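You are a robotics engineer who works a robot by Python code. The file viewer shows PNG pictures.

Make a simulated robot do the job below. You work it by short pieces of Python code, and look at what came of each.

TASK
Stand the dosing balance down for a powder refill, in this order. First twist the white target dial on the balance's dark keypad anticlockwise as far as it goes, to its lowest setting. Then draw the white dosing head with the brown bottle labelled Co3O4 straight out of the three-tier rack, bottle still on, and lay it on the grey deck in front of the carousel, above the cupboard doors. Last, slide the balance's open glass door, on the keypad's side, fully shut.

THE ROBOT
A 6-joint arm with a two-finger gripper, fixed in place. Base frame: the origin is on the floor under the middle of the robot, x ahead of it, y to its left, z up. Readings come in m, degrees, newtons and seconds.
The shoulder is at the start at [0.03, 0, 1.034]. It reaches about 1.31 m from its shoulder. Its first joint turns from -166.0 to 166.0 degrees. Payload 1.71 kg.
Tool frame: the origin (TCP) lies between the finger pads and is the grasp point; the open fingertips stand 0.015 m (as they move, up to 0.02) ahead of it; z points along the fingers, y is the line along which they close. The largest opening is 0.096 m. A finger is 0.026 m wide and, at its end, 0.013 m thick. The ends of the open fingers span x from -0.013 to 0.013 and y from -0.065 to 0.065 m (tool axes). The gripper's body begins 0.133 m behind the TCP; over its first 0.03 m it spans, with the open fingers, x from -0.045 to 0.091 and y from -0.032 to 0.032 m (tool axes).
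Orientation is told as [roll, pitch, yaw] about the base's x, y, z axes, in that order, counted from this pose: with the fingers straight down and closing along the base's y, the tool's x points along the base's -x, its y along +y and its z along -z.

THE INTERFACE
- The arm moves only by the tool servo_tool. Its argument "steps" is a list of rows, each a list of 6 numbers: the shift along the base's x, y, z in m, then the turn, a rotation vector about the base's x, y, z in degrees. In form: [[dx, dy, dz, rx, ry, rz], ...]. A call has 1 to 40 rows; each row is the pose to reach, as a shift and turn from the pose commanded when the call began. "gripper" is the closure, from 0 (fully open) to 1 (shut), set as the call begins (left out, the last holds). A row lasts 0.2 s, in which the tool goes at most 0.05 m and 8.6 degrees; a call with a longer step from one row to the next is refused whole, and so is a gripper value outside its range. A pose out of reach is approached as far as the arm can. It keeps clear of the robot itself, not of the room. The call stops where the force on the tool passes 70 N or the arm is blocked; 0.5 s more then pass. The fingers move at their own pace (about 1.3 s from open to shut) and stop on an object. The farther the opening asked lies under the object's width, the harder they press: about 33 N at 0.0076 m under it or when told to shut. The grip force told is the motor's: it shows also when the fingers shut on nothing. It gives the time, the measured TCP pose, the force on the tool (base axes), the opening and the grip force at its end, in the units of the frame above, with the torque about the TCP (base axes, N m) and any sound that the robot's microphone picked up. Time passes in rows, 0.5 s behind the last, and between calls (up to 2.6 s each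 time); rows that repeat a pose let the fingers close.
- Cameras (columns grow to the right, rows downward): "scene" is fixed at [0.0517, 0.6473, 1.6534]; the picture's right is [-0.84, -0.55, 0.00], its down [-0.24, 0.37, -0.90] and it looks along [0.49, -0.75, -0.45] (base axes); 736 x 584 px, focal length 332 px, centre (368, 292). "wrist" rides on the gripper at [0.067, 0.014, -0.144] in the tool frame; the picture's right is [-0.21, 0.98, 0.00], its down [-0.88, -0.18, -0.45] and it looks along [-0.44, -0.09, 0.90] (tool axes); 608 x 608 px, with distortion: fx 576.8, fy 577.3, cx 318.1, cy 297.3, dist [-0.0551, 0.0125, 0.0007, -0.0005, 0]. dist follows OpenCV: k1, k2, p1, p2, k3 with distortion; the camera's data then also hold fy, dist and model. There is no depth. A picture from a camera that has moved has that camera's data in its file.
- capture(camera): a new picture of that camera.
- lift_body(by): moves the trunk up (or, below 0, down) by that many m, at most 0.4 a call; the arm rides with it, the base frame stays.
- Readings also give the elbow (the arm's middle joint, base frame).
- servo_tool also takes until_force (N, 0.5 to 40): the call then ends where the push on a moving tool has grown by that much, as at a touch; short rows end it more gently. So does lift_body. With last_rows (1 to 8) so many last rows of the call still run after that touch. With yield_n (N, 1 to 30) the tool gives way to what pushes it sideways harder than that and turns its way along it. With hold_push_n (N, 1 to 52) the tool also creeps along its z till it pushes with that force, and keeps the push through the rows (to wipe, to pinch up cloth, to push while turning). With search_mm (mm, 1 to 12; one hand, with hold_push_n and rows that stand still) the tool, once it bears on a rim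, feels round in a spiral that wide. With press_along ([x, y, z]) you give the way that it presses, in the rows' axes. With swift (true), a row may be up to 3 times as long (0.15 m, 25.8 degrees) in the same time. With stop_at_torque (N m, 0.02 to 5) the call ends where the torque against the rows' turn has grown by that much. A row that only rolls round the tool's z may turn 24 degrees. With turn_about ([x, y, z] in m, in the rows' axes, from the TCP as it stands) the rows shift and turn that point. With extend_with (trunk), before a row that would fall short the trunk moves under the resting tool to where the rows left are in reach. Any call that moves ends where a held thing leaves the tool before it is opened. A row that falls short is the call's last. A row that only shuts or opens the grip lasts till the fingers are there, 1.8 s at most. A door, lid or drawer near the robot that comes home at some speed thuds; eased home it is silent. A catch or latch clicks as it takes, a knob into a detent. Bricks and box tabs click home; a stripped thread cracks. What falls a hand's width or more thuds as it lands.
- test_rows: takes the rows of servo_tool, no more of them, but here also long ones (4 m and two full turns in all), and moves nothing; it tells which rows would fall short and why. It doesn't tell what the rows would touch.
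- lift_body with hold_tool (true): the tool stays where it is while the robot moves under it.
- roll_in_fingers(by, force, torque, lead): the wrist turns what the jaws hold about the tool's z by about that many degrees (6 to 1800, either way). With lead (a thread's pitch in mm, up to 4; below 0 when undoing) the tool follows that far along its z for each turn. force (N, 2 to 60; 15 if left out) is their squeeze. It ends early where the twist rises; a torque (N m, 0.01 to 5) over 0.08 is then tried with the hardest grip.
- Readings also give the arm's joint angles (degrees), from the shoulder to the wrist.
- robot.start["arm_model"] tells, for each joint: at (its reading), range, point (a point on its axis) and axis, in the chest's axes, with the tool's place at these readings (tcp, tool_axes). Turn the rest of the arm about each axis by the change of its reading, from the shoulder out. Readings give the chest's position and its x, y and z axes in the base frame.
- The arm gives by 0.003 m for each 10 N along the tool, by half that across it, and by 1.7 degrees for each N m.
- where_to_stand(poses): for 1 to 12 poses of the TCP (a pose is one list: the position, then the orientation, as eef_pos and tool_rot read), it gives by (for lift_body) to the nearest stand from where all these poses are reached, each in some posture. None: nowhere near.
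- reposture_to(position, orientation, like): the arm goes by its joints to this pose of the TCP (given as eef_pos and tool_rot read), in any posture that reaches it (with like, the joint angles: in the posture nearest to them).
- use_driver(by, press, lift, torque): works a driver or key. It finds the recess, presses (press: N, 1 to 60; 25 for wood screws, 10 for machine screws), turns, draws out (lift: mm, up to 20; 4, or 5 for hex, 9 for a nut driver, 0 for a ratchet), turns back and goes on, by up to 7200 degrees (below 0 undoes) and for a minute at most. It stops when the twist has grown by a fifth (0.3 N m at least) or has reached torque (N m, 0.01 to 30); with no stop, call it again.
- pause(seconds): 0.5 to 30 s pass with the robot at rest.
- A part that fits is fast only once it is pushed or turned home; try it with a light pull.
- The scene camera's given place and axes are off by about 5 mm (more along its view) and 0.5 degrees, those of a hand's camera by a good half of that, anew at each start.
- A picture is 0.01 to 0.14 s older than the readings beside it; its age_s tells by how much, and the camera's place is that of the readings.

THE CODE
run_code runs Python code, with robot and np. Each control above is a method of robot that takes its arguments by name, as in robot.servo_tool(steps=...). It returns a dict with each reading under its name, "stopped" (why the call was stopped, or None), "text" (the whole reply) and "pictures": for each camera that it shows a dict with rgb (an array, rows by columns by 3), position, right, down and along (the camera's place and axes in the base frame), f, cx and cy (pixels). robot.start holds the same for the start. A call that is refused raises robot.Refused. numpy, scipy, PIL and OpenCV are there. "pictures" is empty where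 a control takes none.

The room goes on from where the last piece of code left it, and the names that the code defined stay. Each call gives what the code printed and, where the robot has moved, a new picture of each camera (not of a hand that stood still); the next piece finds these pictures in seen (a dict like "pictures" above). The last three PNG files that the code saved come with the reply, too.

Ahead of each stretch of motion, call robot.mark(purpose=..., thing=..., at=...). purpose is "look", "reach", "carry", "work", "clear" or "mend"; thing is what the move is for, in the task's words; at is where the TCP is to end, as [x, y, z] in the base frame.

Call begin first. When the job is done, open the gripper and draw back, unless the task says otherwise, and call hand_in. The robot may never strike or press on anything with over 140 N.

Request:
begin()

```text
The code runs in /workdir/runs/start0.
time_s: 0.0
eef_pos: [0.5277, 0.1663, 1.4508]
tool_rot: [0.0, 0.0, 0.0]
contact_force: [0.4, 0.9, 0.8]
ft_torque: [0.03, 0.0, -0.01]
opening: 0.0959
finger_force: 0.1
joint angles: [-19.4, -2.8, 0.0, 67.2, -0.2, 89.2, 19.4]
elbow: [0.0074, -0.0095, 1.5314]
trunk travel left (down, up): [-0.201, 0.189]
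chest position: [0.0166, -0.0002, 1.0329]
chest axes: [[0.9999, 0.0, -0.0156], [0.0, 1.0, 0.0], [0.0156, 0.0, 0.9999]]
at 0 s; pictures: scene, wrist
```

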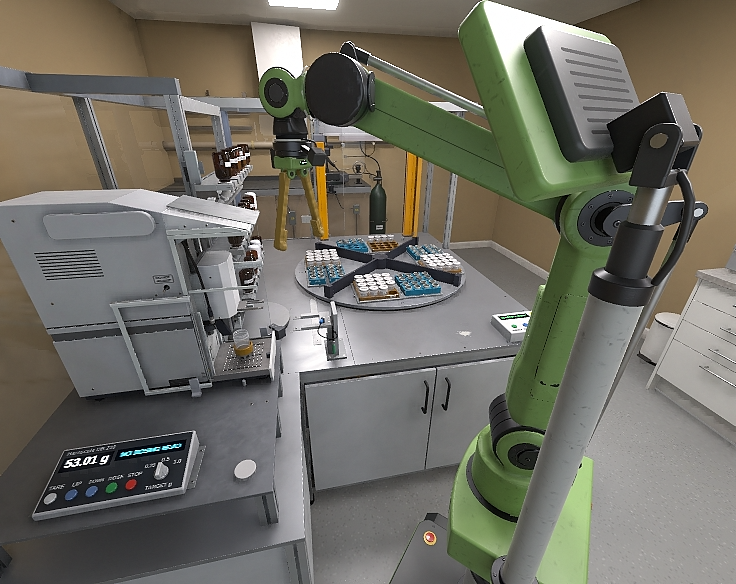

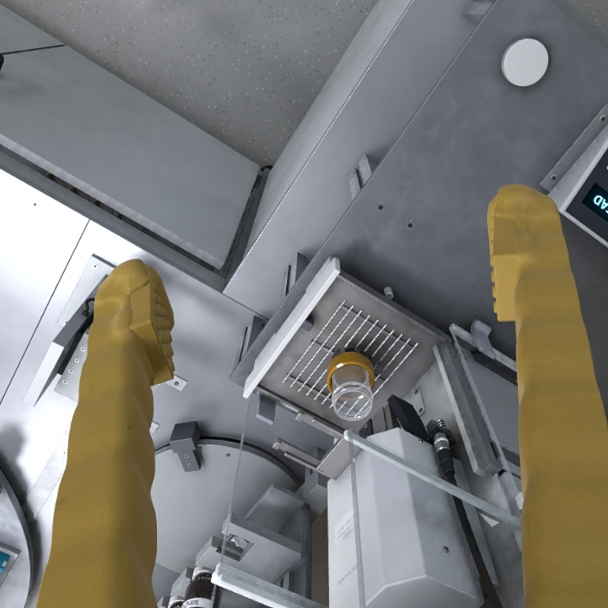

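```python
import cv2, json
from PIL import Image
s=robot.start
for k,v in s.items():
    if k!='pictures': print(k, v)
for c,p in s['pictures'].items():
    print(c,{k:v for k,v in p.items() if k!='rgb'})
def crop(p,box,sc,name):
    im=p['rgb'] if isinstance(p,dict) else p
    x0,y0,x1,y1=box
    c=cv2.resize(np.ascontiguousarray(im[y0:y1,x0:x1]),None,fx=sc,fy=sc,interpolation=cv2.INTER_CUBIC)
    Image.fromarray(c).save(name)
S0=s['pictures']['scene'];W0=s['pictures']['wrist']
crop(S0,(10,400,290,560),4,'a.png')
crop(S0,(90,180,320,420),4,'b.png')
crop(S0,(160,100,320,330),5,'c.png')
```

```text
stopped None
text time_s: 0.0
eef_pos: [0.5277, 0.1663, 1.4508]
tool_rot: [0.0, 0.0, 0.0]
contact_force: [0.4, 0.9, 0.8]
ft_torque: [0.03, 0.0, -0.01]
opening: 0.0959
finger_force: 0.1
joint angles: [-19.4, -2.8, 0.0, 67.2, -0.2, 89.2, 19.4]
elbow: [0.0074, -0.0095, 1.5314]
trunk travel left (down, up): [-0.201, 0.189]
chest position: [0.0166, -0.0002, 1.0329]
chest axes: [[0.9999, 0.0, -0.0156], [0.0, 1.0, 0.0], [0.0156, 0.0, 0.9999]]
time_s 0.0
eef_pos [0.5277, 0.1663, 1.4508]
tool_rot [0.0, 0.0, 0.0]
contact_force [0.4, 0.9, 0.8]
ft_torque [0.03, 0.0, -0.01]
opening 0.0959
finger_force 0.1
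joint angles [-19.4, -2.8, 0.0, 67.2, -0.2, 89.2, 19.4]
elbow [0.0074, -0.0095, 1.5314]
trunk travel left (down, up) [-0.201, 0.189]
chest position [0.0166, -0.0002, 1.0329]
chest axes [[0.9999, 0.0, -0.0156], [0.0, 1.0, 0.0], [0.0156, 0.0, 0.9999]]
arm_model {'at': [-19.38, -2.84, 0.0, 67.22, -0.24, 89.2, 19.37], 'range': [[-164.0, 164.0], [-52.0, 84.0], [0.0, 0.0], [28.0, 167.0], [-164.0, 164.0], [-115.0, 115.0], [-172.0, 172.0]], 'point': [[0.0166, 0.0, -0.1774], [0.0139, 0.0, 0.0006], [0.0045, -0.0025, 0.1501], [-0.0173, -0.0083, 0.4988], [0.3807, 0.1327, 0.6835], [0.475, 0.1659, 0.6849], [0.477, 0.1659, 0.62]], 'axis': [[0.0156, 0.0, -0.9999], [0.0, 0.0, 0.0], [0.0, 0.0, 0.0], [0.0, 0.0, 0.0], [0.9432, 0.3318, 0.0147], [-0.3317, 0.9433, -0.0094], [0.0301, 0.0007, -0.9996]], 'slides': [False, False, False, False, False, False, False], 'tcp': [0.4826, 0.166, 0.4331], 'tool_axes': [[-0.9996, -0.0001, -0.0301], [-0.0002, 1.0, 0.0007], [0.0301, 0.0007, -0.9996]]}
scene {'position': array([0.0517, 0.6473, 1.6534]), 'right': array([-0.8372, -0.5469,  0.    ]), 'down': array([-0.2439,  0.3734, -0.895 ]), 'along': array([ 0.4895, -0.7493, -0.446 ]), 'f': 331.7, 'cx': 368.0, 'cy': 292.0, 'age_s': 0.082}
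wrist {'position': array([0.4601, 0.1799, 1.5956]), 'right': array([ 0.2042,  0.9789, -0.0011]), 'down': array([ 0.8784, -0.1827,  0.4417]), 'along': array([ 0.4321, -0.0912, -0.8972]), 'f': 576.8, 'cx': 318.1, 'cy': 297.3, 'fy': 577.3, 'dist': array([-0.0551,  0.0125,  0.0007, -0.0005,  0.    ]), 'model': 'radial', 'age_s': 0.043}
at 0 s; pictures: a.png, b.png, c.png
```

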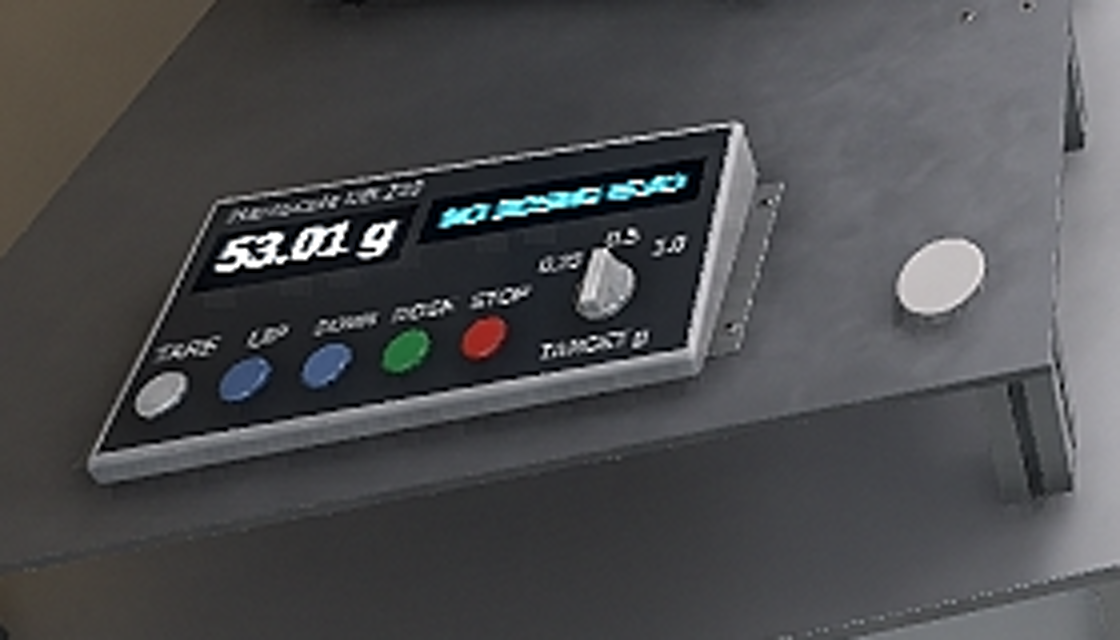

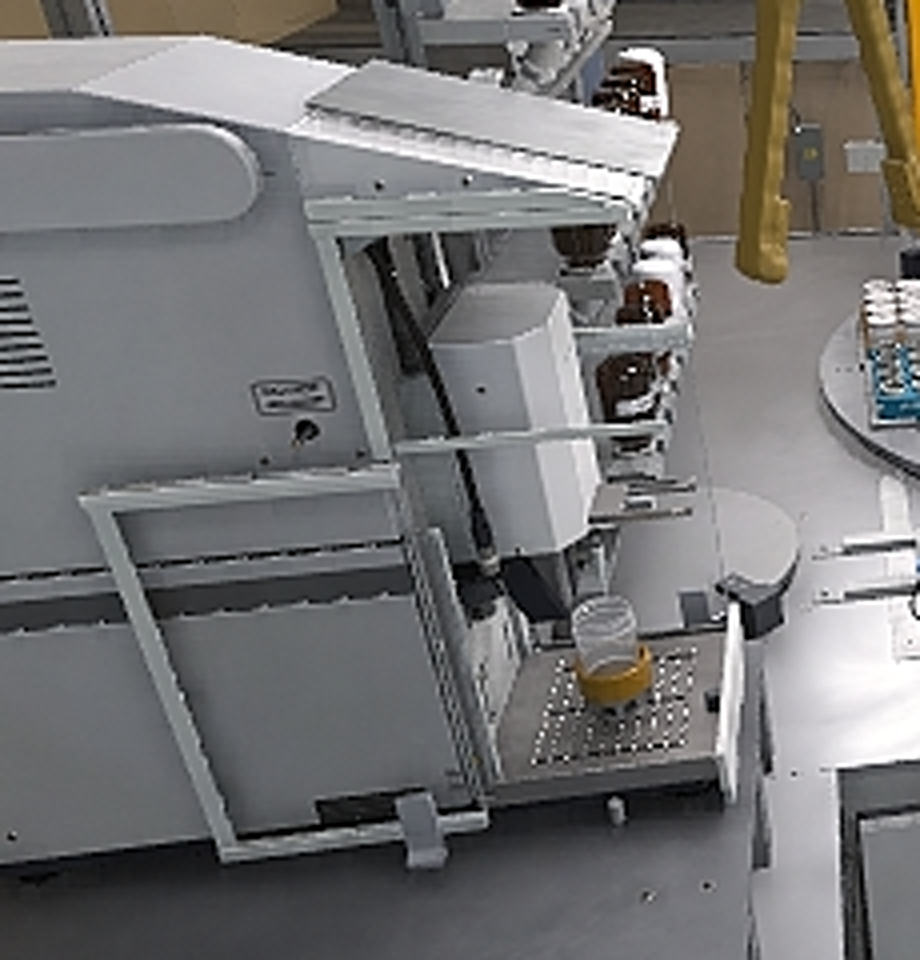

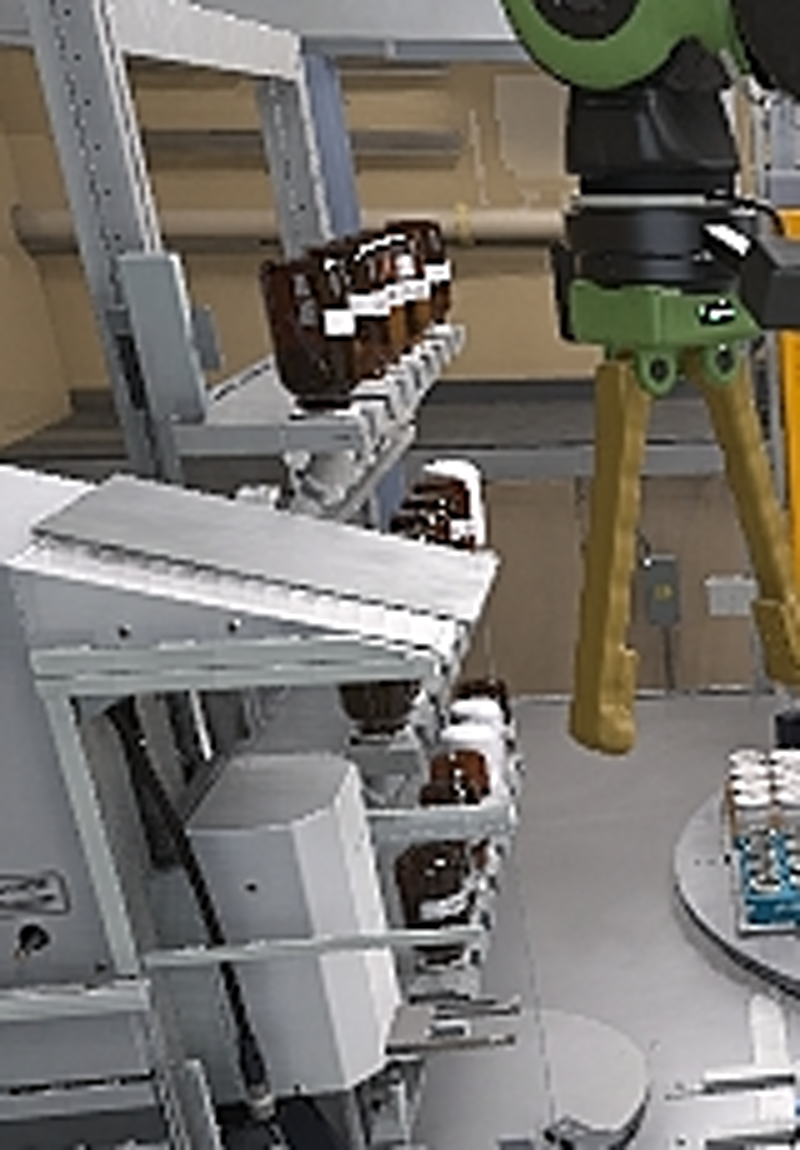

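```python
from scipy.spatial.transform import Rotation as Rot
np.set_printoptions(precision=4,suppress=True)
def KD(p):
    K=np.array([[p['f'],0,p['cx']],[0,p.get('fy',p['f']),p['cy']],[0,0,1.]])
    return K,np.array(p.get('dist',np.zeros(5)),float)
def Rc(p):
    M=np.array([p['right'],p['down'],p['along']],float).T
    u,_,vt=np.linalg.svd(M);return u@vt
def ray(p,uv):
    K,D=KD(p)
    n=cv2.undistortPoints(np.array([[uv]],float),K,D)[0,0]
    d=Rc(p)@np.array([n[0],n[1],1.]);return np.array(p['position'],float),d/np.linalg.norm(d)
def proj(p,X):
    K,D=KD(p);X=np.atleast_2d(np.array(X,float))
    c=(X-np.array(p['position']))@Rc(p)
    return cv2.projectPoints(c,np.zeros(3),np.zeros(3),K,D)[0][:,0].squeeze()
def tri(*obs):
    A=np.zeros((3,3));b=np.zeros(3);rs=[]
    for p,uv in obs:
        o,d=ray(p,uv);M=np.eye(3)-np.outer(d,d);A+=M;b+=M@o;rs.append((o,M))
    X=np.linalg.solve(A,b)
    return X,[round(float(np.linalg.norm(M@(X-o))),4) for o,M in rs]
def onz(p,uv,z):
    o,d=ray(p,uv);return o+d*(z-o[2])/d[2]
def onplane(p,uv,P,n):
    o,d=ray(p,uv);return o+d*np.dot(P-o,n)/np.dot(d,n)
for n,a,b in [('disc',(245.2,468.8),(525,62)),('h1',(251.7,403.7),(410,224)),('h2',(266.5,401.2),(381,207)),('kp',(194.3,430.7),(560,209)),('vial',(241,333),(352,402)),('pin',(244,381),(388,291)),('scr',(202,450),(553,178)),('scr2',(193,482),(603,118)),('deckcorner',(299,372),(223,292)),('handle',(196,395),(480,327))]:
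    print(n,*tri((S0,a),(W0,b)))
crop(W0,(380,260,608,560),4,'a.png')
crop(W0,(130,400,400,608),4,'b.png')
crop(S0,(280,220,540,400),4,'c.png')
```

```text
disc [0.5477 0.3841 0.9623] [0.0055, 0.0055]
h1 [0.7009 0.2423 0.9559] [0.0048, 0.0048]
h2 [0.6739 0.2125 0.9555] [0.0049, 0.0049]
kp [0.7008 0.4012 1.0016] [0.0062, 0.0062]
vial [0.8439 0.1407 1.0832] [0.005, 0.005]
pin [0.7744 0.2044 0.9737] [0.0067, 0.0067]
scr [0.6775 0.4085 0.9591] [0.0044, 0.0044]
scr2 [0.6215 0.466  0.9575] [0.0045, 0.0045]
deckcorner [ 0.7928 -0.0282  0.8373] [0.0053, 0.0053]
handle [0.8541 0.3112 0.9615] [0.0063, 0.0063]
at 0 s; pictures: a.png, b.png, c.png
```

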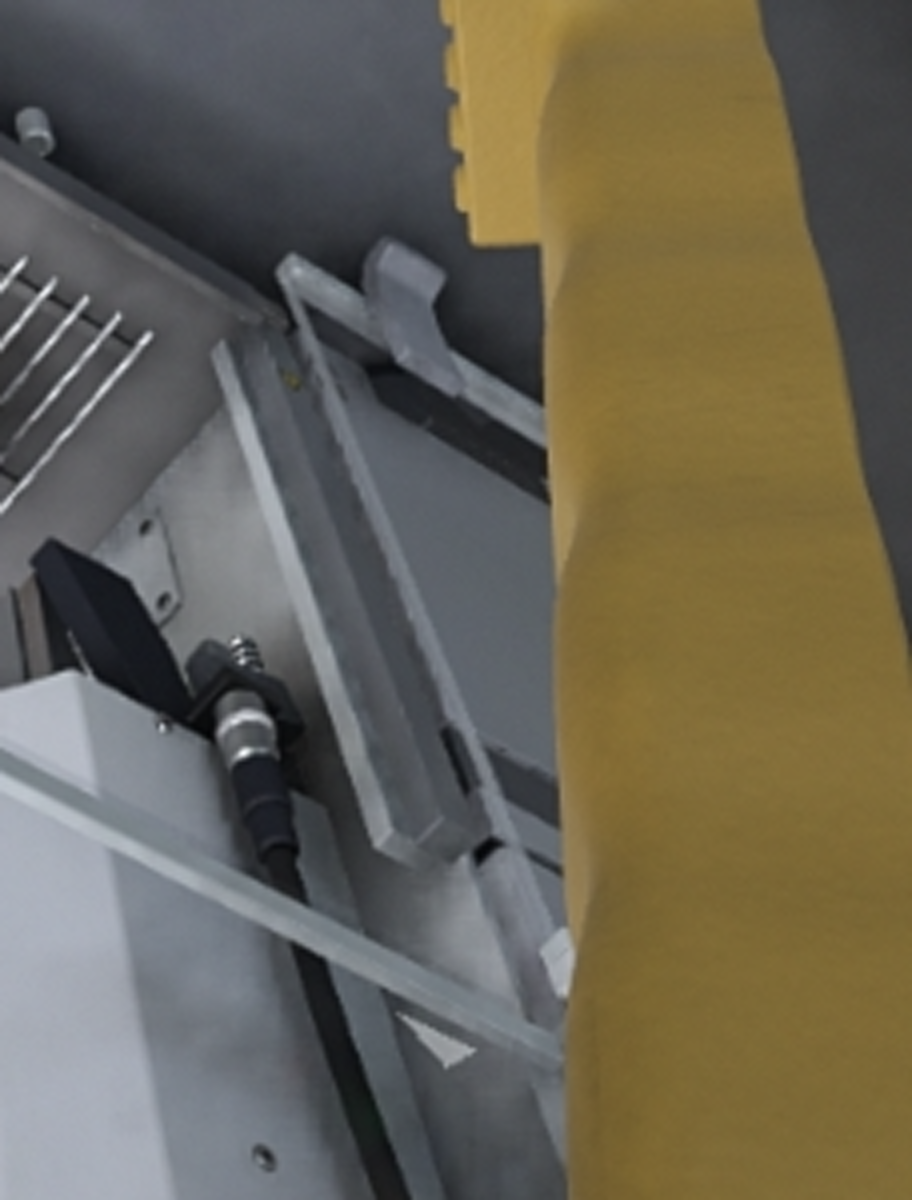

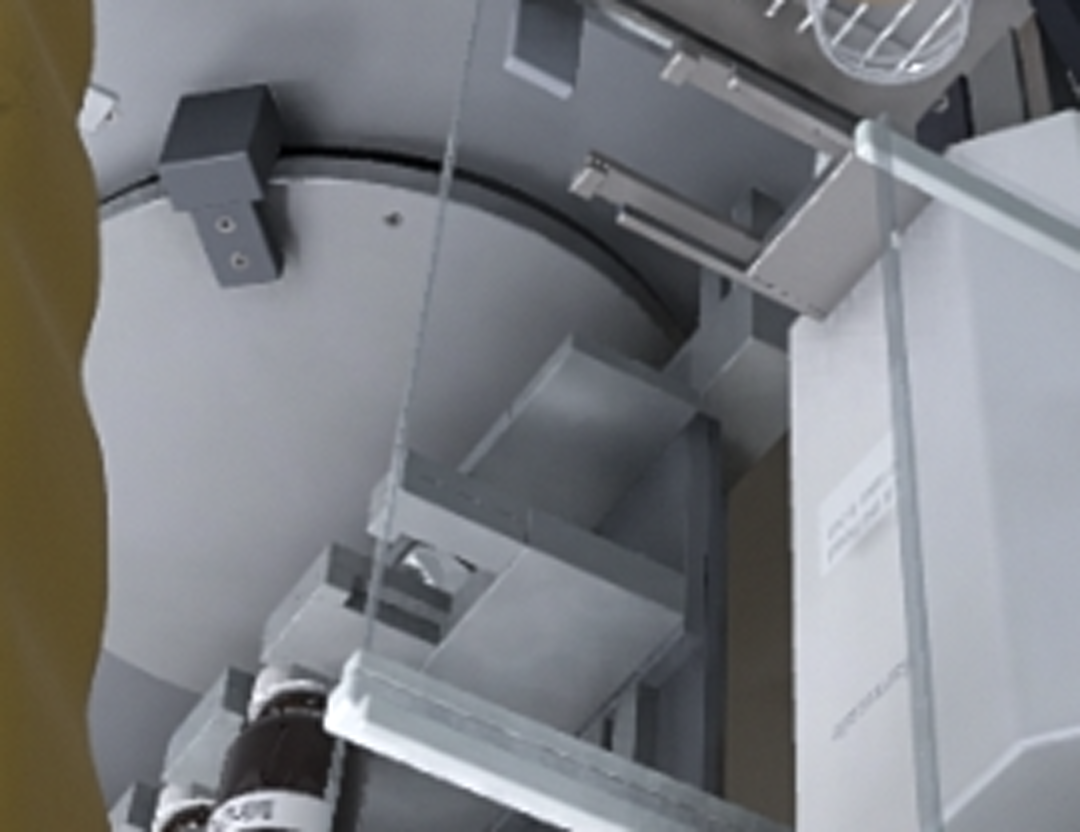

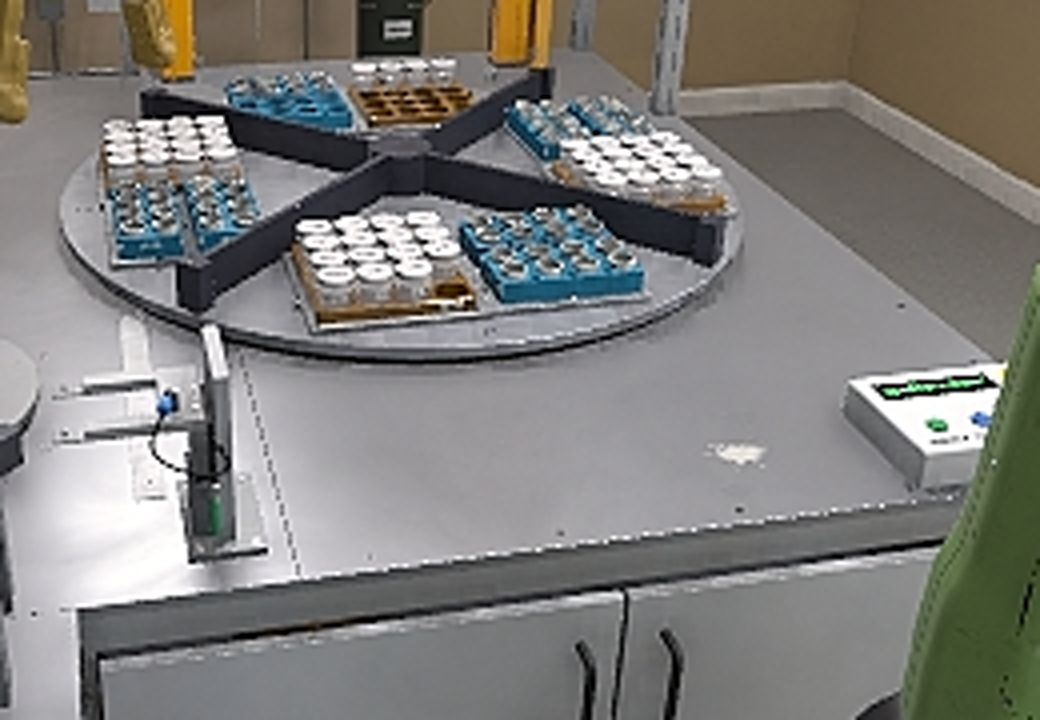

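```python
# bench directions from long edges
for p,a,b,z in [(S0,(0,542),(273,491.5),0.955),(S0,(273,491.5),(281,370),0.955),(S0,(299.5,372),(518,345),0.84),(W0,(223,292),(412,0),0.84),(W0,(0,169),(223,292),0.84),(W0,(229,378),(497,0),0.955),(S0,(64.5,449.5),(194.3,430.7),1.0)]:
    A=onz(p,a,z);B=onz(p,b,z);d=B-A;print(A,B,np.degrees(np.arctan2(d[1],d[0])),np.linalg.norm(d))
for z in [0.965,0.97,0.975,0.98]:
    A=onz(S0,(32.5,514.5),z);B=onz(S0,(184.5,487.5),z);print(z,A,B,np.linalg.norm(A-B))
print(onz(S0,(161.5,472.5),0.982))
# finger tips in the scene camera
print(proj(S0,[[0.5277,0.1663+0.055,1.4508-0.015],[0.5277,0.1663-0.055,1.4508-0.015]]))
crop(S0,(135,450,195,500),14,'a.png')
crop(S0,(260,200,350,270),10,'b.png')
```

```text
[0.8211 0.7339 0.955 ] [0.4651 0.3861 0.955 ] -135.67694858371866 0.4976735676591408
[0.4651 0.3861 0.955 ] [0.745  0.0962 0.955 ] -46.00280975560534 0.403092639094864
[ 0.7934 -0.0241  0.84  ] [ 0.151  -0.6466  0.84  ] -135.90193204647179 0.8945348394730729
[ 0.7874 -0.0307  0.84  ] [0.464  0.2915 0.84  ] 135.1086726690485 0.45646319478277614
[ 0.5499 -0.2746  0.84  ] [ 0.7874 -0.0307  0.84  ] 45.75940022784689 0.34051375442237175
[ 0.8617 -0.0259  0.955 ] [0.4799 0.3585 0.955 ] 134.8067367307984 0.5417088410656893
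[0.9067 0.5936 1.    ] [0.7096 0.4029 1.    ] -135.94941293596065 0.2742123459754584
0.965 [0.8232 0.683  0.965 ] [0.6237 0.487  0.965 ] 0.27970411462645123
0.97 [0.8176 0.6828 0.97  ] [0.6195 0.4882 0.97  ] 0.2776725623703033
0.975 [0.812  0.6825 0.975 ] [0.6154 0.4893 0.975 ] 0.27564101011415526
0.98 [0.8064 0.6823 0.98  ] [0.6112 0.4905 0.98  ] 0.2736094578580075
[0.6835 0.4993 0.982 ]
[[283.4361 250.9171]
 [320.2347 236.9246]]
at 0 s; pictures: a.png, b.png
```

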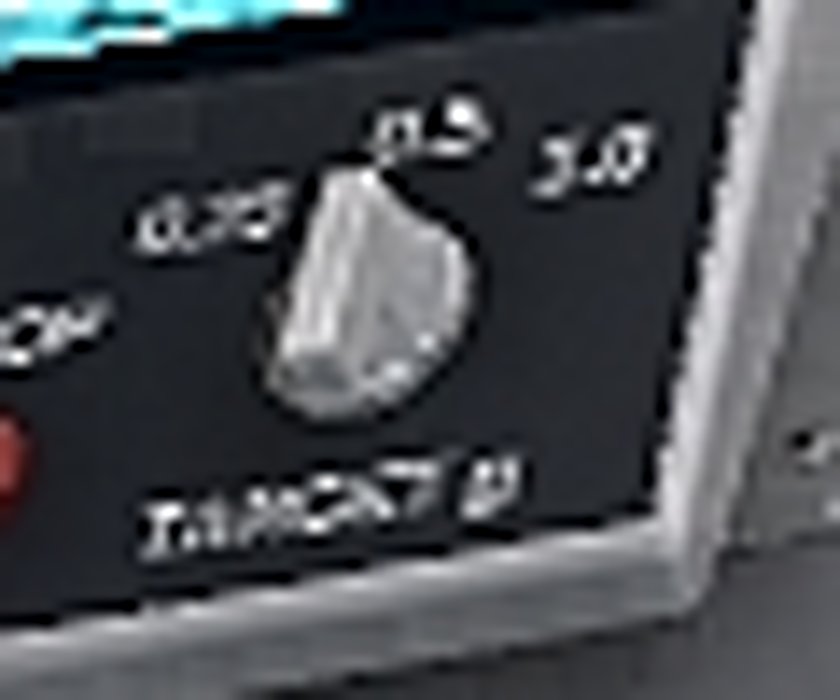

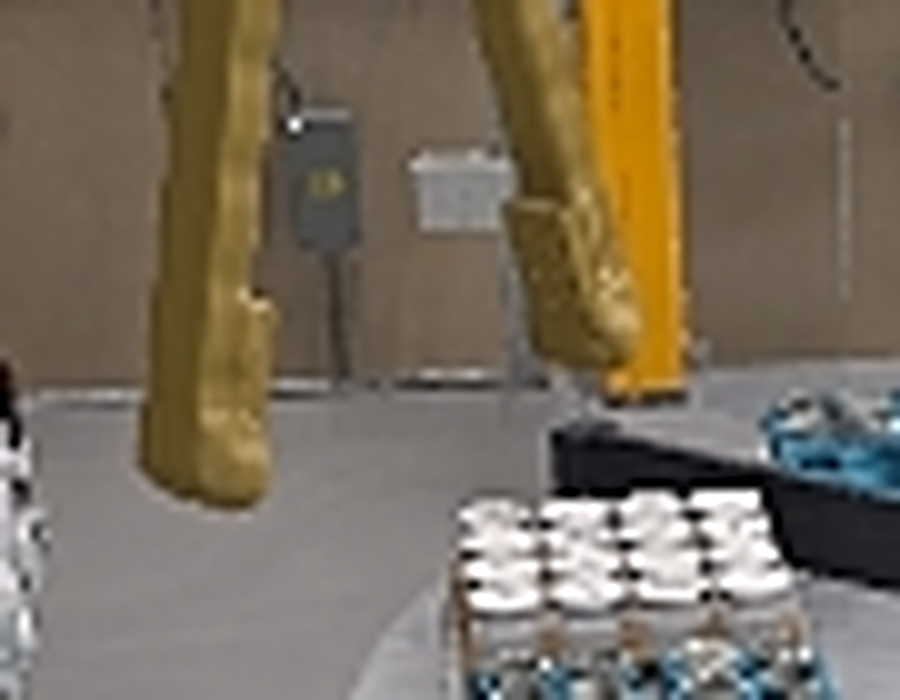

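```python
from scipy.spatial.transform import Slerp
R0=np.diag([-1.,1.,-1.])
def Rt(rpy): return Rot.from_euler('xyz',rpy,degrees=True).as_matrix()@R0
def rpy(R): return Rot.from_matrix(R@R0.T).as_euler('xyz',degrees=True)
RB=Rot.from_euler('z',-45,degrees=True).as_matrix()   # bench frame (a,b,z)
def B(x): return RB@np.array(x,float)
def toB(x): return np.array(x,float)@RB
def rv(ax,deg): ax=np.array(ax,float);return Rot.from_rotvec(ax/np.linalg.norm(ax)*np.radians(deg)).as_matrix()
class St: pass
st=St();st.p=np.array(s['eef_pos']);st.R=Rt(s['tool_rot']);st.r=s
def rowsto(poses):
    return [list(map(float,np.r_[p-st.p,Rot.from_matrix(R@st.R.T).as_rotvec(degrees=True)])) for p,R in poses]
def path(wps,v=0.04,w=7.5,ease=True,smooth=0):
    P=[st.p]+[np.array(p,float) for p,_ in wps];Rs=[st.R]+[R for _,R in wps]
    c=[0]
    for i in range(len(wps)):
        c.append(c[-1]+max(1e-6,np.linalg.norm(P[i+1]-P[i])/v,np.degrees(Rot.from_matrix(Rs[i+1]@Rs[i].T).magnitude())/w))
    c=np.array(c);T=c[-1];sl=Slerp(c,Rot.from_matrix(Rs));P=np.array(P)
    n=int(np.ceil(T+(1.8 if ease else 0)))
    wt=np.ones(n)
    if ease and n>=4: wt[[0,-1]]=0.35;wt[[1,-2]]=0.75
    t=np.minimum(np.cumsum(wt)/wt.sum()*T,T)
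    out=[]
    for x in t:
        h=min(smooth,x,T-x);xs=np.clip(np.linspace(x-h,x+h,9),0,T)
        out.append((np.array([np.interp(xs,c,P[:,k]).mean() for k in range(3)]),sl(xs).mean().as_matrix()))
    return out
def show(r):
    print({k:r.get(k) for k in ['stopped','time_s','eef_pos','tool_rot','contact_force','ft_torque','opening','finger_force','joint angles','elbow']},'bench',toB(r['eef_pos']))
def run(poses,**kw):
    r=robot.servo_tool(steps=rowsto(poses),**kw);st.r=r
    if r['stopped'] or any(k in kw for k in('yield_n','hold_push_n')): st.p=np.array(r['eef_pos']);st.R=Rt(r['tool_rot'])
    else: st.p,st.R=poses[-1]
    print(r['text']);print('bench',toB(r['eef_pos']),'err',np.array(r['eef_pos'])-st.p);return r
def test(poses):
    r=robot.test_rows(steps=rowsto(poses));print(r['text']);return r
tilt=11
nK=B([-np.sin(np.radians(tilt)),0,np.cos(np.radians(tilt))])
RK=rv(B([0,1,0]),-tilt)@Rt([0,0,-45]);print(RK[:,2],nK,rpy(RK))
D0=np.array([0.675,0.497,0.985])
ps=path([(D0+nK*0.16,RK)])
test(ps)
```

```text
[ 0.1349 -0.1349 -0.9816] [-0.1349  0.1349  0.9816] [  0. -11. -45.]
every row is in reach
at 0 s; pictures: scene, wrist
```

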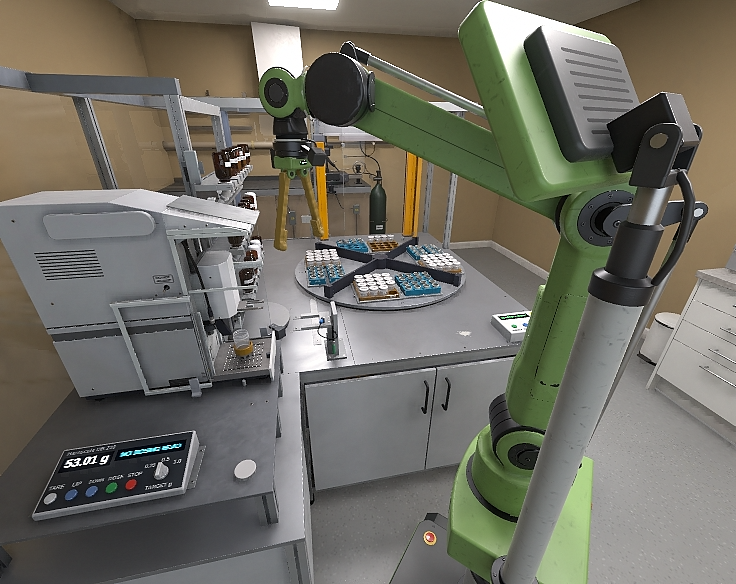

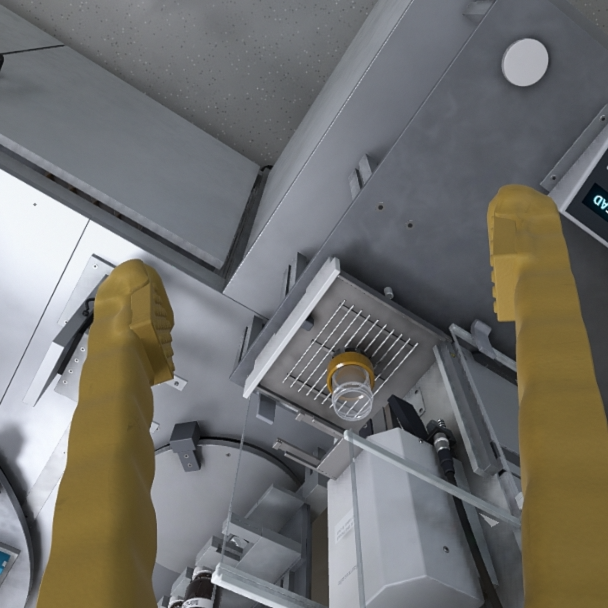

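```python
robot.mark(purpose='reach',thing='white target dial',at=list(map(float,D0+nK*0.02)))
r=run(ps,gripper=0.5)
```

```text
time_s: 4.0
eef_pos: [0.651, 0.5162, 1.1438]
tool_rot: [0.1, -11.0, -45.0]
contact_force: [-0.5, 0.6, 0.4]
ft_torque: [-0.02, -0.04, 0.03]
opening: 0.0486
finger_force: 0.0
joint angles: [-44.2, 28.0, 0.0, 99.2, -11.6, 89.1, 89.3]
elbow: [0.2005, 0.1628, 1.4758]
joints allow a turn about the tool's z of: [80.0, -260.0]
trunk travel left (down, up): [-0.201, 0.189]
chest position: [0.0166, -0.0001, 1.0329]
chest axes: [[0.9999, 0.0, -0.0156], [0.0, 1.0, 0.0], [0.0156, 0.0, 0.9999]]
bench [0.0953 0.8253 1.1438] err [-0.0024 -0.0024  0.0017]
at 4 s; pictures: scene, wrist
```

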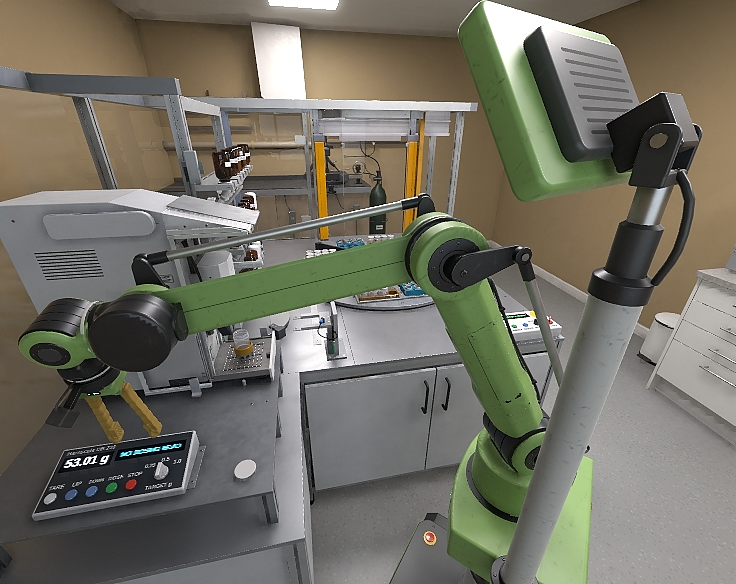

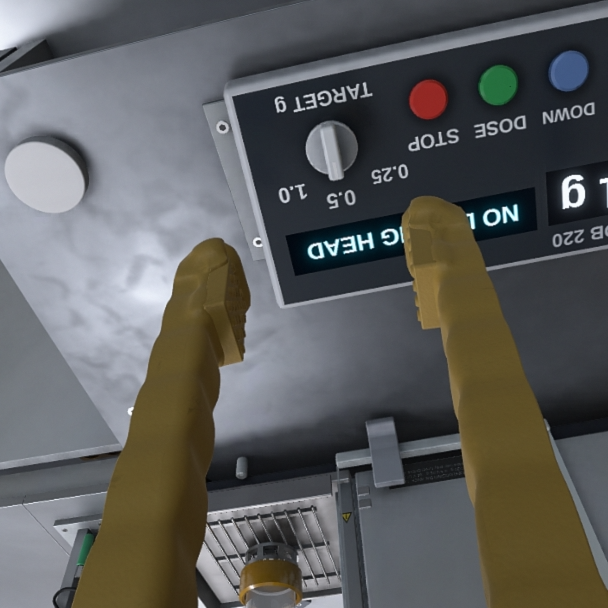

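```python
def cap(c):
    r=robot.capture(camera=c);print({k:r.get(k) for k in['eef_pos','tool_rot','time_s']});return r['pictures'][c]
W1=cap('wrist');S1=seen['scene'];print(W1['position'],seen['wrist']['position'])
crop(W1,(190,60,470,320),4,'a.png')
crop(W1,(200,390,480,608),4,'b.png')
crop(W0,(480,20,608,240),5,'c.png')
```

```text
{'eef_pos': None, 'tool_rot': None, 'time_s': None}
[0.5942 0.5918 1.2734] [0.5942 0.5918 1.2734]
at 4 s; pictures: a.png, b.png, c.png
```

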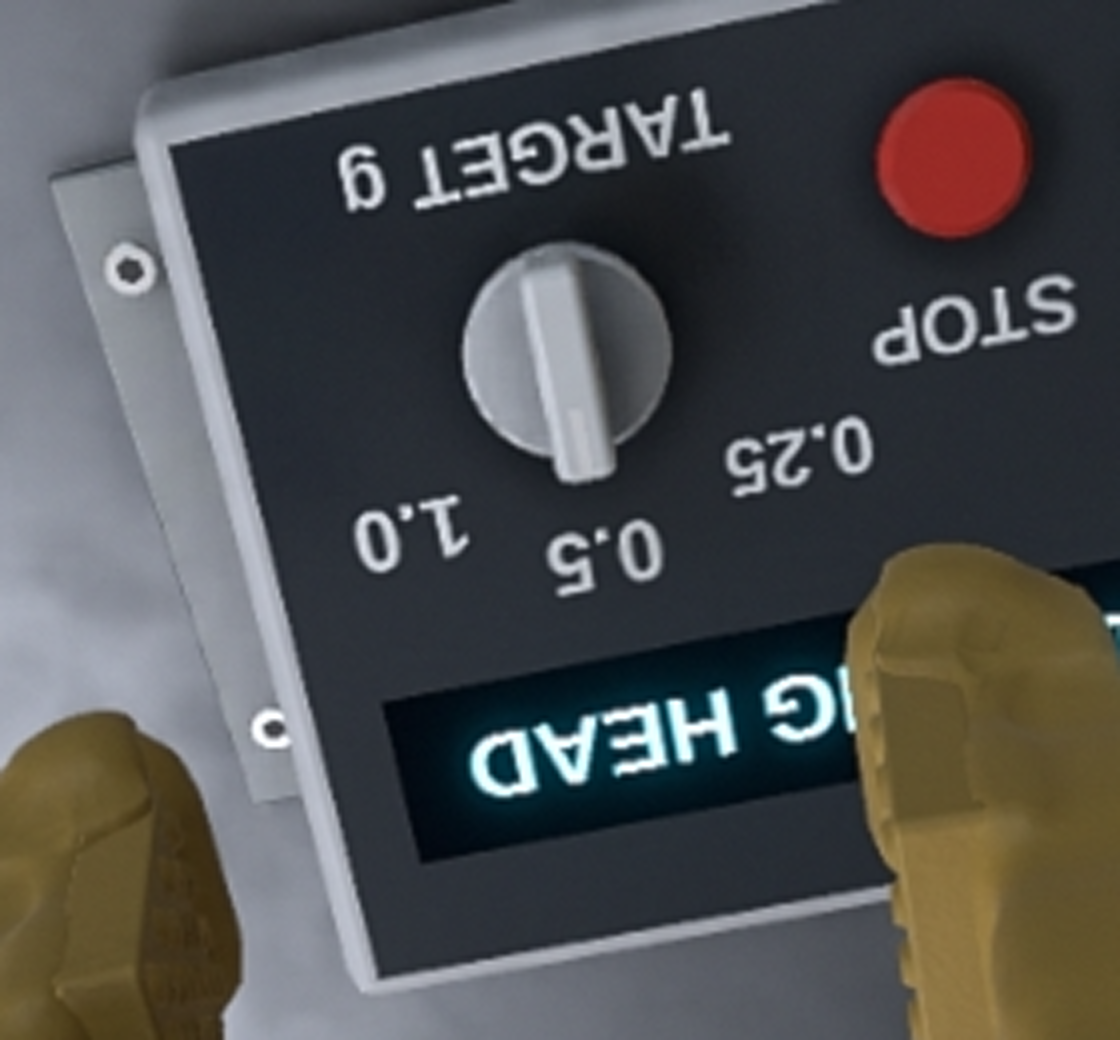

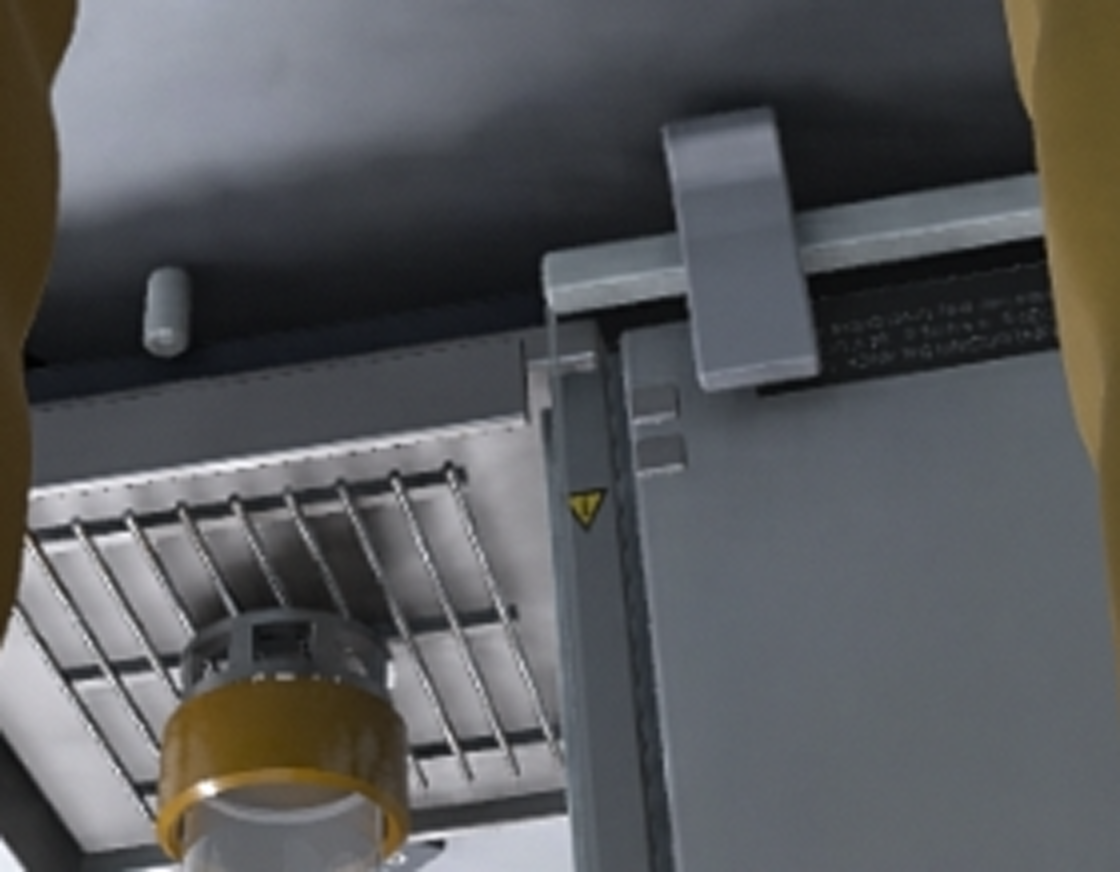

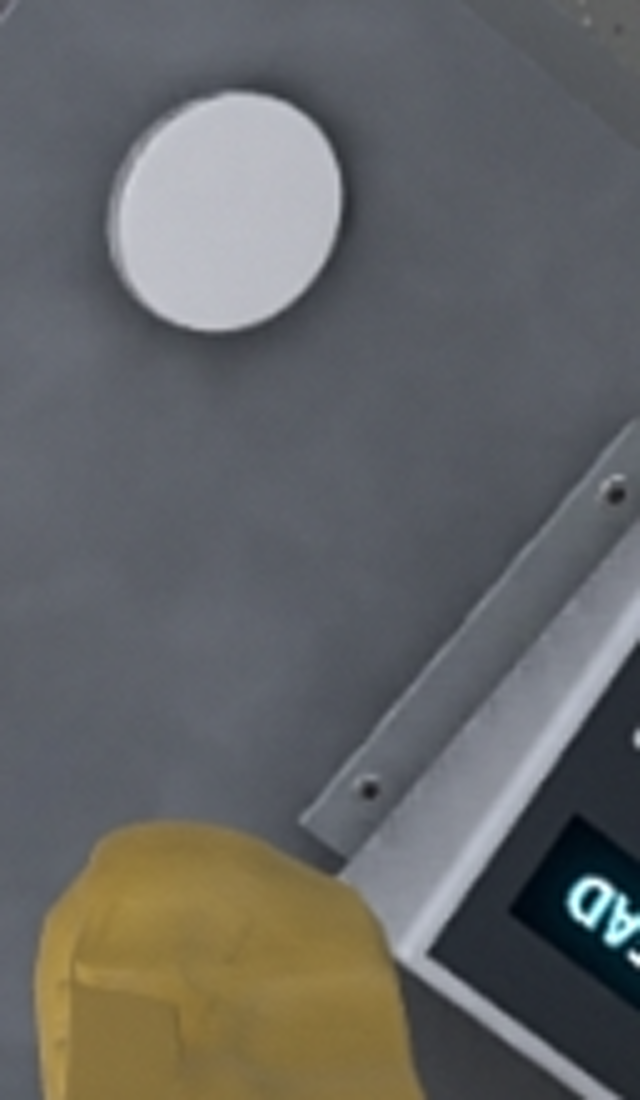

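```python
from scipy.optimize import least_squares
def c2(x0,y0,sc): return lambda X,Y:(x0+(X+.5)/sc-.5,y0+(Y+.5)/sc-.5)
w1a=c2(190,60,4);w1b=c2(200,390,4);w0c=c2(480,20,5);w0a=c2(380,260,4);s0a=c2(10,400,4);s0b=c2(90,180,4);s0d=c2(135,450,14)
P={'S0':S0,'W0':W0,'W1':W1}
obs={
'scr1':{'W0':w0c(369,790),'W1':w1a(273,729),'S0':s0a(768,201)},
'scr2':{'W0':w0c(615,493),'W1':w1a(130,270),'S0':s0a(733,329)},
'kTR':{'W0':w0c(427,955),'W1':w1a(379,978),'S0':s0a(732,127)},
'dTR':{'W0':w0c(510,910),'W1':w1a(421,863),'S0':s0a(708,156)},
'dBR':{'W0':w0c(577,815),'W1':w1a(383,702)},
'fl':{'W0':w0c(301,822),'W1':w1a(255,803),'S0':s0a(783,182)},
'disc':{'W0':w0c(230,211),'W1':(44.5,176.5),'S0':s0a(941,276)},
'pin':{'W0':w0a(38,143),'W1':w1b(165,340)},
'warn':{'W0':w0a(293,380),'W1':w1b(587,506)},
'kBR':{'W1':w1a(168,147),'S0':s0d(655,517)},
'stop':{'W1':w1a(952,160),'S0':s0a(483,337)},
't05':{'W1':w1a(606,557),'S0':s0d(428,130)},
't10':{'W1':w1a(412,534),'S0':s0d(592,160)},
't025':{'W1':w1a(800,457),'S0':s0d(213,217)},
'h1':{'W0':(410,224.3),'S0':s0b(648,896),'W1':(131,411)},
'hdlT1':{'W0':w0a(402,362),'W1':w1b(701,386)},
'hdlT2':{'W0':w0a(460,395),'W1':w1b(819,372)},
'finF':{'W1':w1a(586,474),'S0':s0d(350,178)},
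'finB':{'W1':w1a(548,268),'S0':s0d(307,350)},
}
def corr(p,x,iswrist):
    e=x[6:12] if iswrist else x[0:6]
    R=Rc(p);q=dict(p);q['position']=np.array(p['position'])+R@e[:3];R2=R@Rot.from_rotvec(e[3:]).as_matrix()
    q['right'],q['down'],q['along']=R2.T;return q
extra=[]
def ba(verbose=True):
    global C,X,xcal
    names=list(obs)
    X0=np.array([tri(*[(P[k],uv) for k,uv in obs[n].items()])[0] for n in names])
    sig=np.r_[.005,.005,.008,[np.radians(.5)]*3,.003,.003,.004,[np.radians(.3)]*3]
    def f(x):
        Q={k:corr(p,x,k[0]=='W') for k,p in P.items()};res=[x[:12]/sig]
        for i,n in enumerate(names):
            for k,uv in obs[n].items(): res.append((proj(Q[k],x[12+3*i:15+3*i])-uv)/0.7)
        for e in extra: res.append(np.atleast_1d(e(x,{n:x[12+3*i:15+3*i] for i,n in enumerate(names)},Q)))
        return np.concatenate(res)
    o=least_squares(f,np.r_[np.zeros(12),X0.ravel()],loss='soft_l1',x_scale=0.01);x=o.x;xcal=x[:12]
    C={k:corr(p,x,k[0]=='W') for k,p in P.items()};X={n:x[12+3*i:15+3*i] for i,n in enumerate(names)}
    sd=np.sqrt(np.diag(np.linalg.inv(o.jac.T@o.jac)))
    print('scene',x[:3],np.degrees(x[3:6]),'wrist',x[6:9],np.degrees(x[9:12]),'sd',sd[6:9],np.degrees(sd[9:12]))
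    if verbose:
        for i,n in enumerate(names): print(n,toB(X[n]),sd[12+3*i:15+3*i],{k:round(float(np.linalg.norm(proj(C[k],X[n])-uv)),1) for k,uv in obs[n].items()})
ba()
```

```text
scene [ 0.0027  0.0003 -0.0071] [-0.0686  0.5088 -0.1158] wrist [-0.0011  0.0013  0.001 ] [-0.2951 -0.1045  0.0468] sd [0.0027 0.003  0.0038] [0.2962 0.1931 0.2509]
scr1 [0.1952 0.77   0.9479] [0.0023 0.0025 0.0044] {'W0': 0.3, 'W1': 0.2, 'S0': 0.9}
scr2 [0.1152 0.7704 0.9471] [0.0025 0.0026 0.0045] {'W0': 0.7, 'W1': 0.4, 'S0': 0.6}
kTR [0.2152 0.7835 0.9936] [0.0022 0.0024 0.0043] {'W0': 0.1, 'W1': 0.0, 'S0': 0.0}
dTR [0.1979 0.794  0.9903] [0.0022 0.0024 0.0043] {'W0': 0.5, 'W1': 0.2, 'S0': 0.5}
dBR [0.1734 0.7943 0.9836] [0.0023 0.0025 0.0043] {'W0': 0.3, 'W1': 0.1}
fl [0.2095 0.7629 0.9463] [0.0023 0.0025 0.0044] {'W0': 0.4, 'W1': 0.2, 'S0': 0.2}
disc [0.119  0.6584 0.9512] [0.0028 0.0027 0.0042] {'W0': 0.2, 'W1': 0.1, 'S0': 0.5}
pin [0.415  0.6947 0.963 ] [0.0022 0.0024 0.0046] {'W0': 0.2, 'W1': 0.1}
warn [0.419  0.7844 1.0161] [0.0019 0.0024 0.0044] {'W0': 0.2, 'W1': 0.1}
kBR [0.0941 0.7841 0.9649] [0.0026 0.0027 0.005 ] {'W1': 0.0, 'S0': 0.0}
stop [0.1138 0.8847 0.9776] [0.003  0.0026 0.0066] {'W1': 0.2, 'S0': 0.5}
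t05 [0.1581 0.8303 0.9822] [0.0026 0.0028 0.0056] {'W1': 0.0, 'S0': 0.0}
t10 [0.1498 0.8042 0.9795] [0.0025 0.0028 0.0053] {'W1': 0.1, 'S0': 0.2}
t025 [0.1497 0.8594 0.9807] [0.0028 0.0027 0.006 ] {'W1': 0.0, 'S0': 0.0}
h1 [0.3042 0.6414 0.9729] [0.0026 0.0024 0.0044] {'W0': 23.1, 'S0': 6.5, 'W1': 0.7}
hdlT1 [0.3986 0.812  1.0069] [0.0019 0.0024 0.0044] {'W0': 0.9, 'W1': 0.4}
hdlT2 [0.3984 0.835  1.0078] [0.0018 0.0024 0.0044] {'W0': 0.1, 'W1': 0.1}
finF [0.1361 0.8304 1.0003] [0.0026 0.0027 0.0054] {'W1': 0.0, 'S0': 0.1}
finB [0.1107 0.8308 0.9936] [0.0026 0.0027 0.0056] {'W1': 0.1, 'S0': 0.5}
at 4 s; pictures: none, as the robot has not moved
```

```python
obs['h1'].pop('W1');obs['h2']={'W0':(380.7,207),'S0':s0b(707,886),'W1':(130.5,411.3)}
ba(False)
def kplane():
    K=np.array([X[n] for n in['kTR','dTR','dBR','kBR','t05','t10','t025']]);Kb=toB(K)
    m,c=np.polyfit(Kb[:,0],Kb[:,2],1);t=np.degrees(np.arctan(m));print('tilt',t,Kb[:,2]-m*Kb[:,0]-c)
    return K.mean(0),t
Pk,tilt=kplane()
nK=B([-np.sin(np.radians(tilt)),0,np.cos(np.radians(tilt))])
D=onplane(C['W1'],w1a(567,350),Pk+nK*0.004,nK)-nK*0.004;print(toB(D),[(X[n]-Pk)@nK for n in['finF','finB','stop']])
print([toB(onplane(C['W1'],w1a(*q),Pk+nK*0.004,nK)) for q in[(463,360),(672,340)]])
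RK=rv(B([0,1,0]),-tilt)@Rt([0,0,-45.3])
r=run(path([(D+nK*0.062,RK)],v=0.03),gripper=0.64)
```

```text
scene [ 0.0026  0.001  -0.0035] [-0.1215  0.3756 -0.1164] wrist [-0.0012  0.0013  0.0001] [-0.2787 -0.0805  0.0892] sd [0.0027 0.0029 0.0035] [0.2856 0.1907 0.2523]
tilt 13.085050765590104 [-0.0007 -0.     -0.001  -0.001   0.001   0.0005  0.0012]
[0.1287 0.8309 0.9748] [np.float64(0.02342269988143883), np.float64(0.022580214744892572), np.float64(0.00609920545256037)]
[array([0.1262, 0.8169, 0.9783]), array([0.1293, 0.8451, 0.9791])]
time_s: 5.6
eef_pos: [0.6653, 0.5054, 1.0343]
tool_rot: [0.1, -13.1, -45.3]
contact_force: [0.5, -0.9, -0.9]
ft_torque: [0.01, 0.0, -0.03]
opening: 0.0342
finger_force: 0.0
joint angles: [-43.5, 32.0, 0.0, 111.2, -13.7, 89.0, 89.0]
elbow: [0.2191, 0.1811, 1.4558]
joints allow a turn about the tool's z of: [80.0, -260.0]
trunk travel left (down, up): [-0.201, 0.189]
chest position: [0.0168, -0.0002, 1.0329]
chest axes: [[0.9999, 0.0, -0.0158], [0.0, 1.0, 0.0], [0.0158, 0.0, 0.9999]]
bench [0.1131 0.8278 1.0343] err [-0.0033 -0.0011 -0.0009]
at 6 s; pictures: scene, wrist
```

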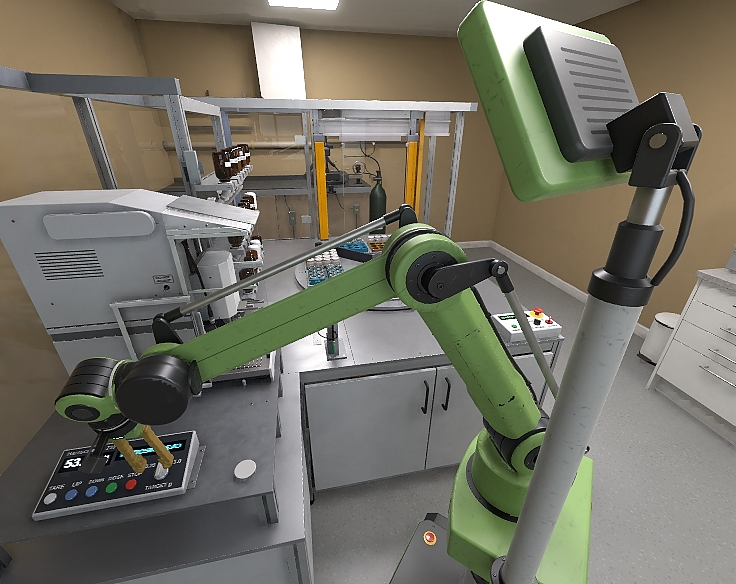

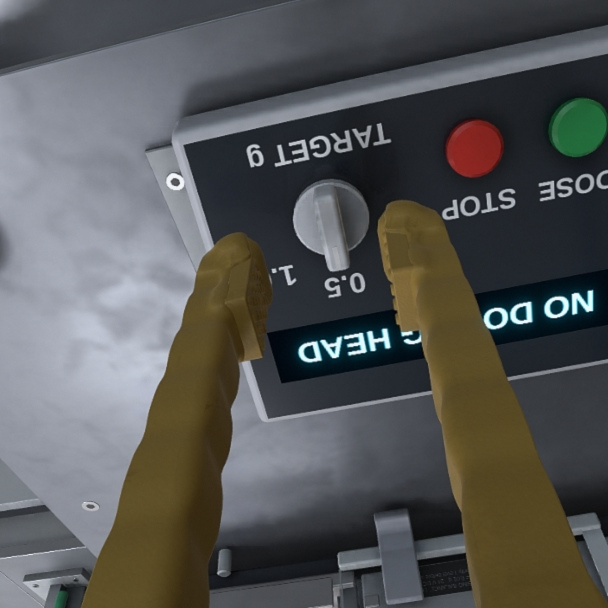

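```python
W2=cap('wrist');S2=seen['scene'];P['W2']=W2
crop(W2,(140,110,420,430),4,'a.png')
crop(W2,(200,160,460,380),5,'b.png')
crop(W2,(60,470,480,608),3,'c.png')
```

```text
{'eef_pos': None, 'tool_rot': None, 'time_s': None}
at 6 s; pictures: a.png, b.png, c.png
```

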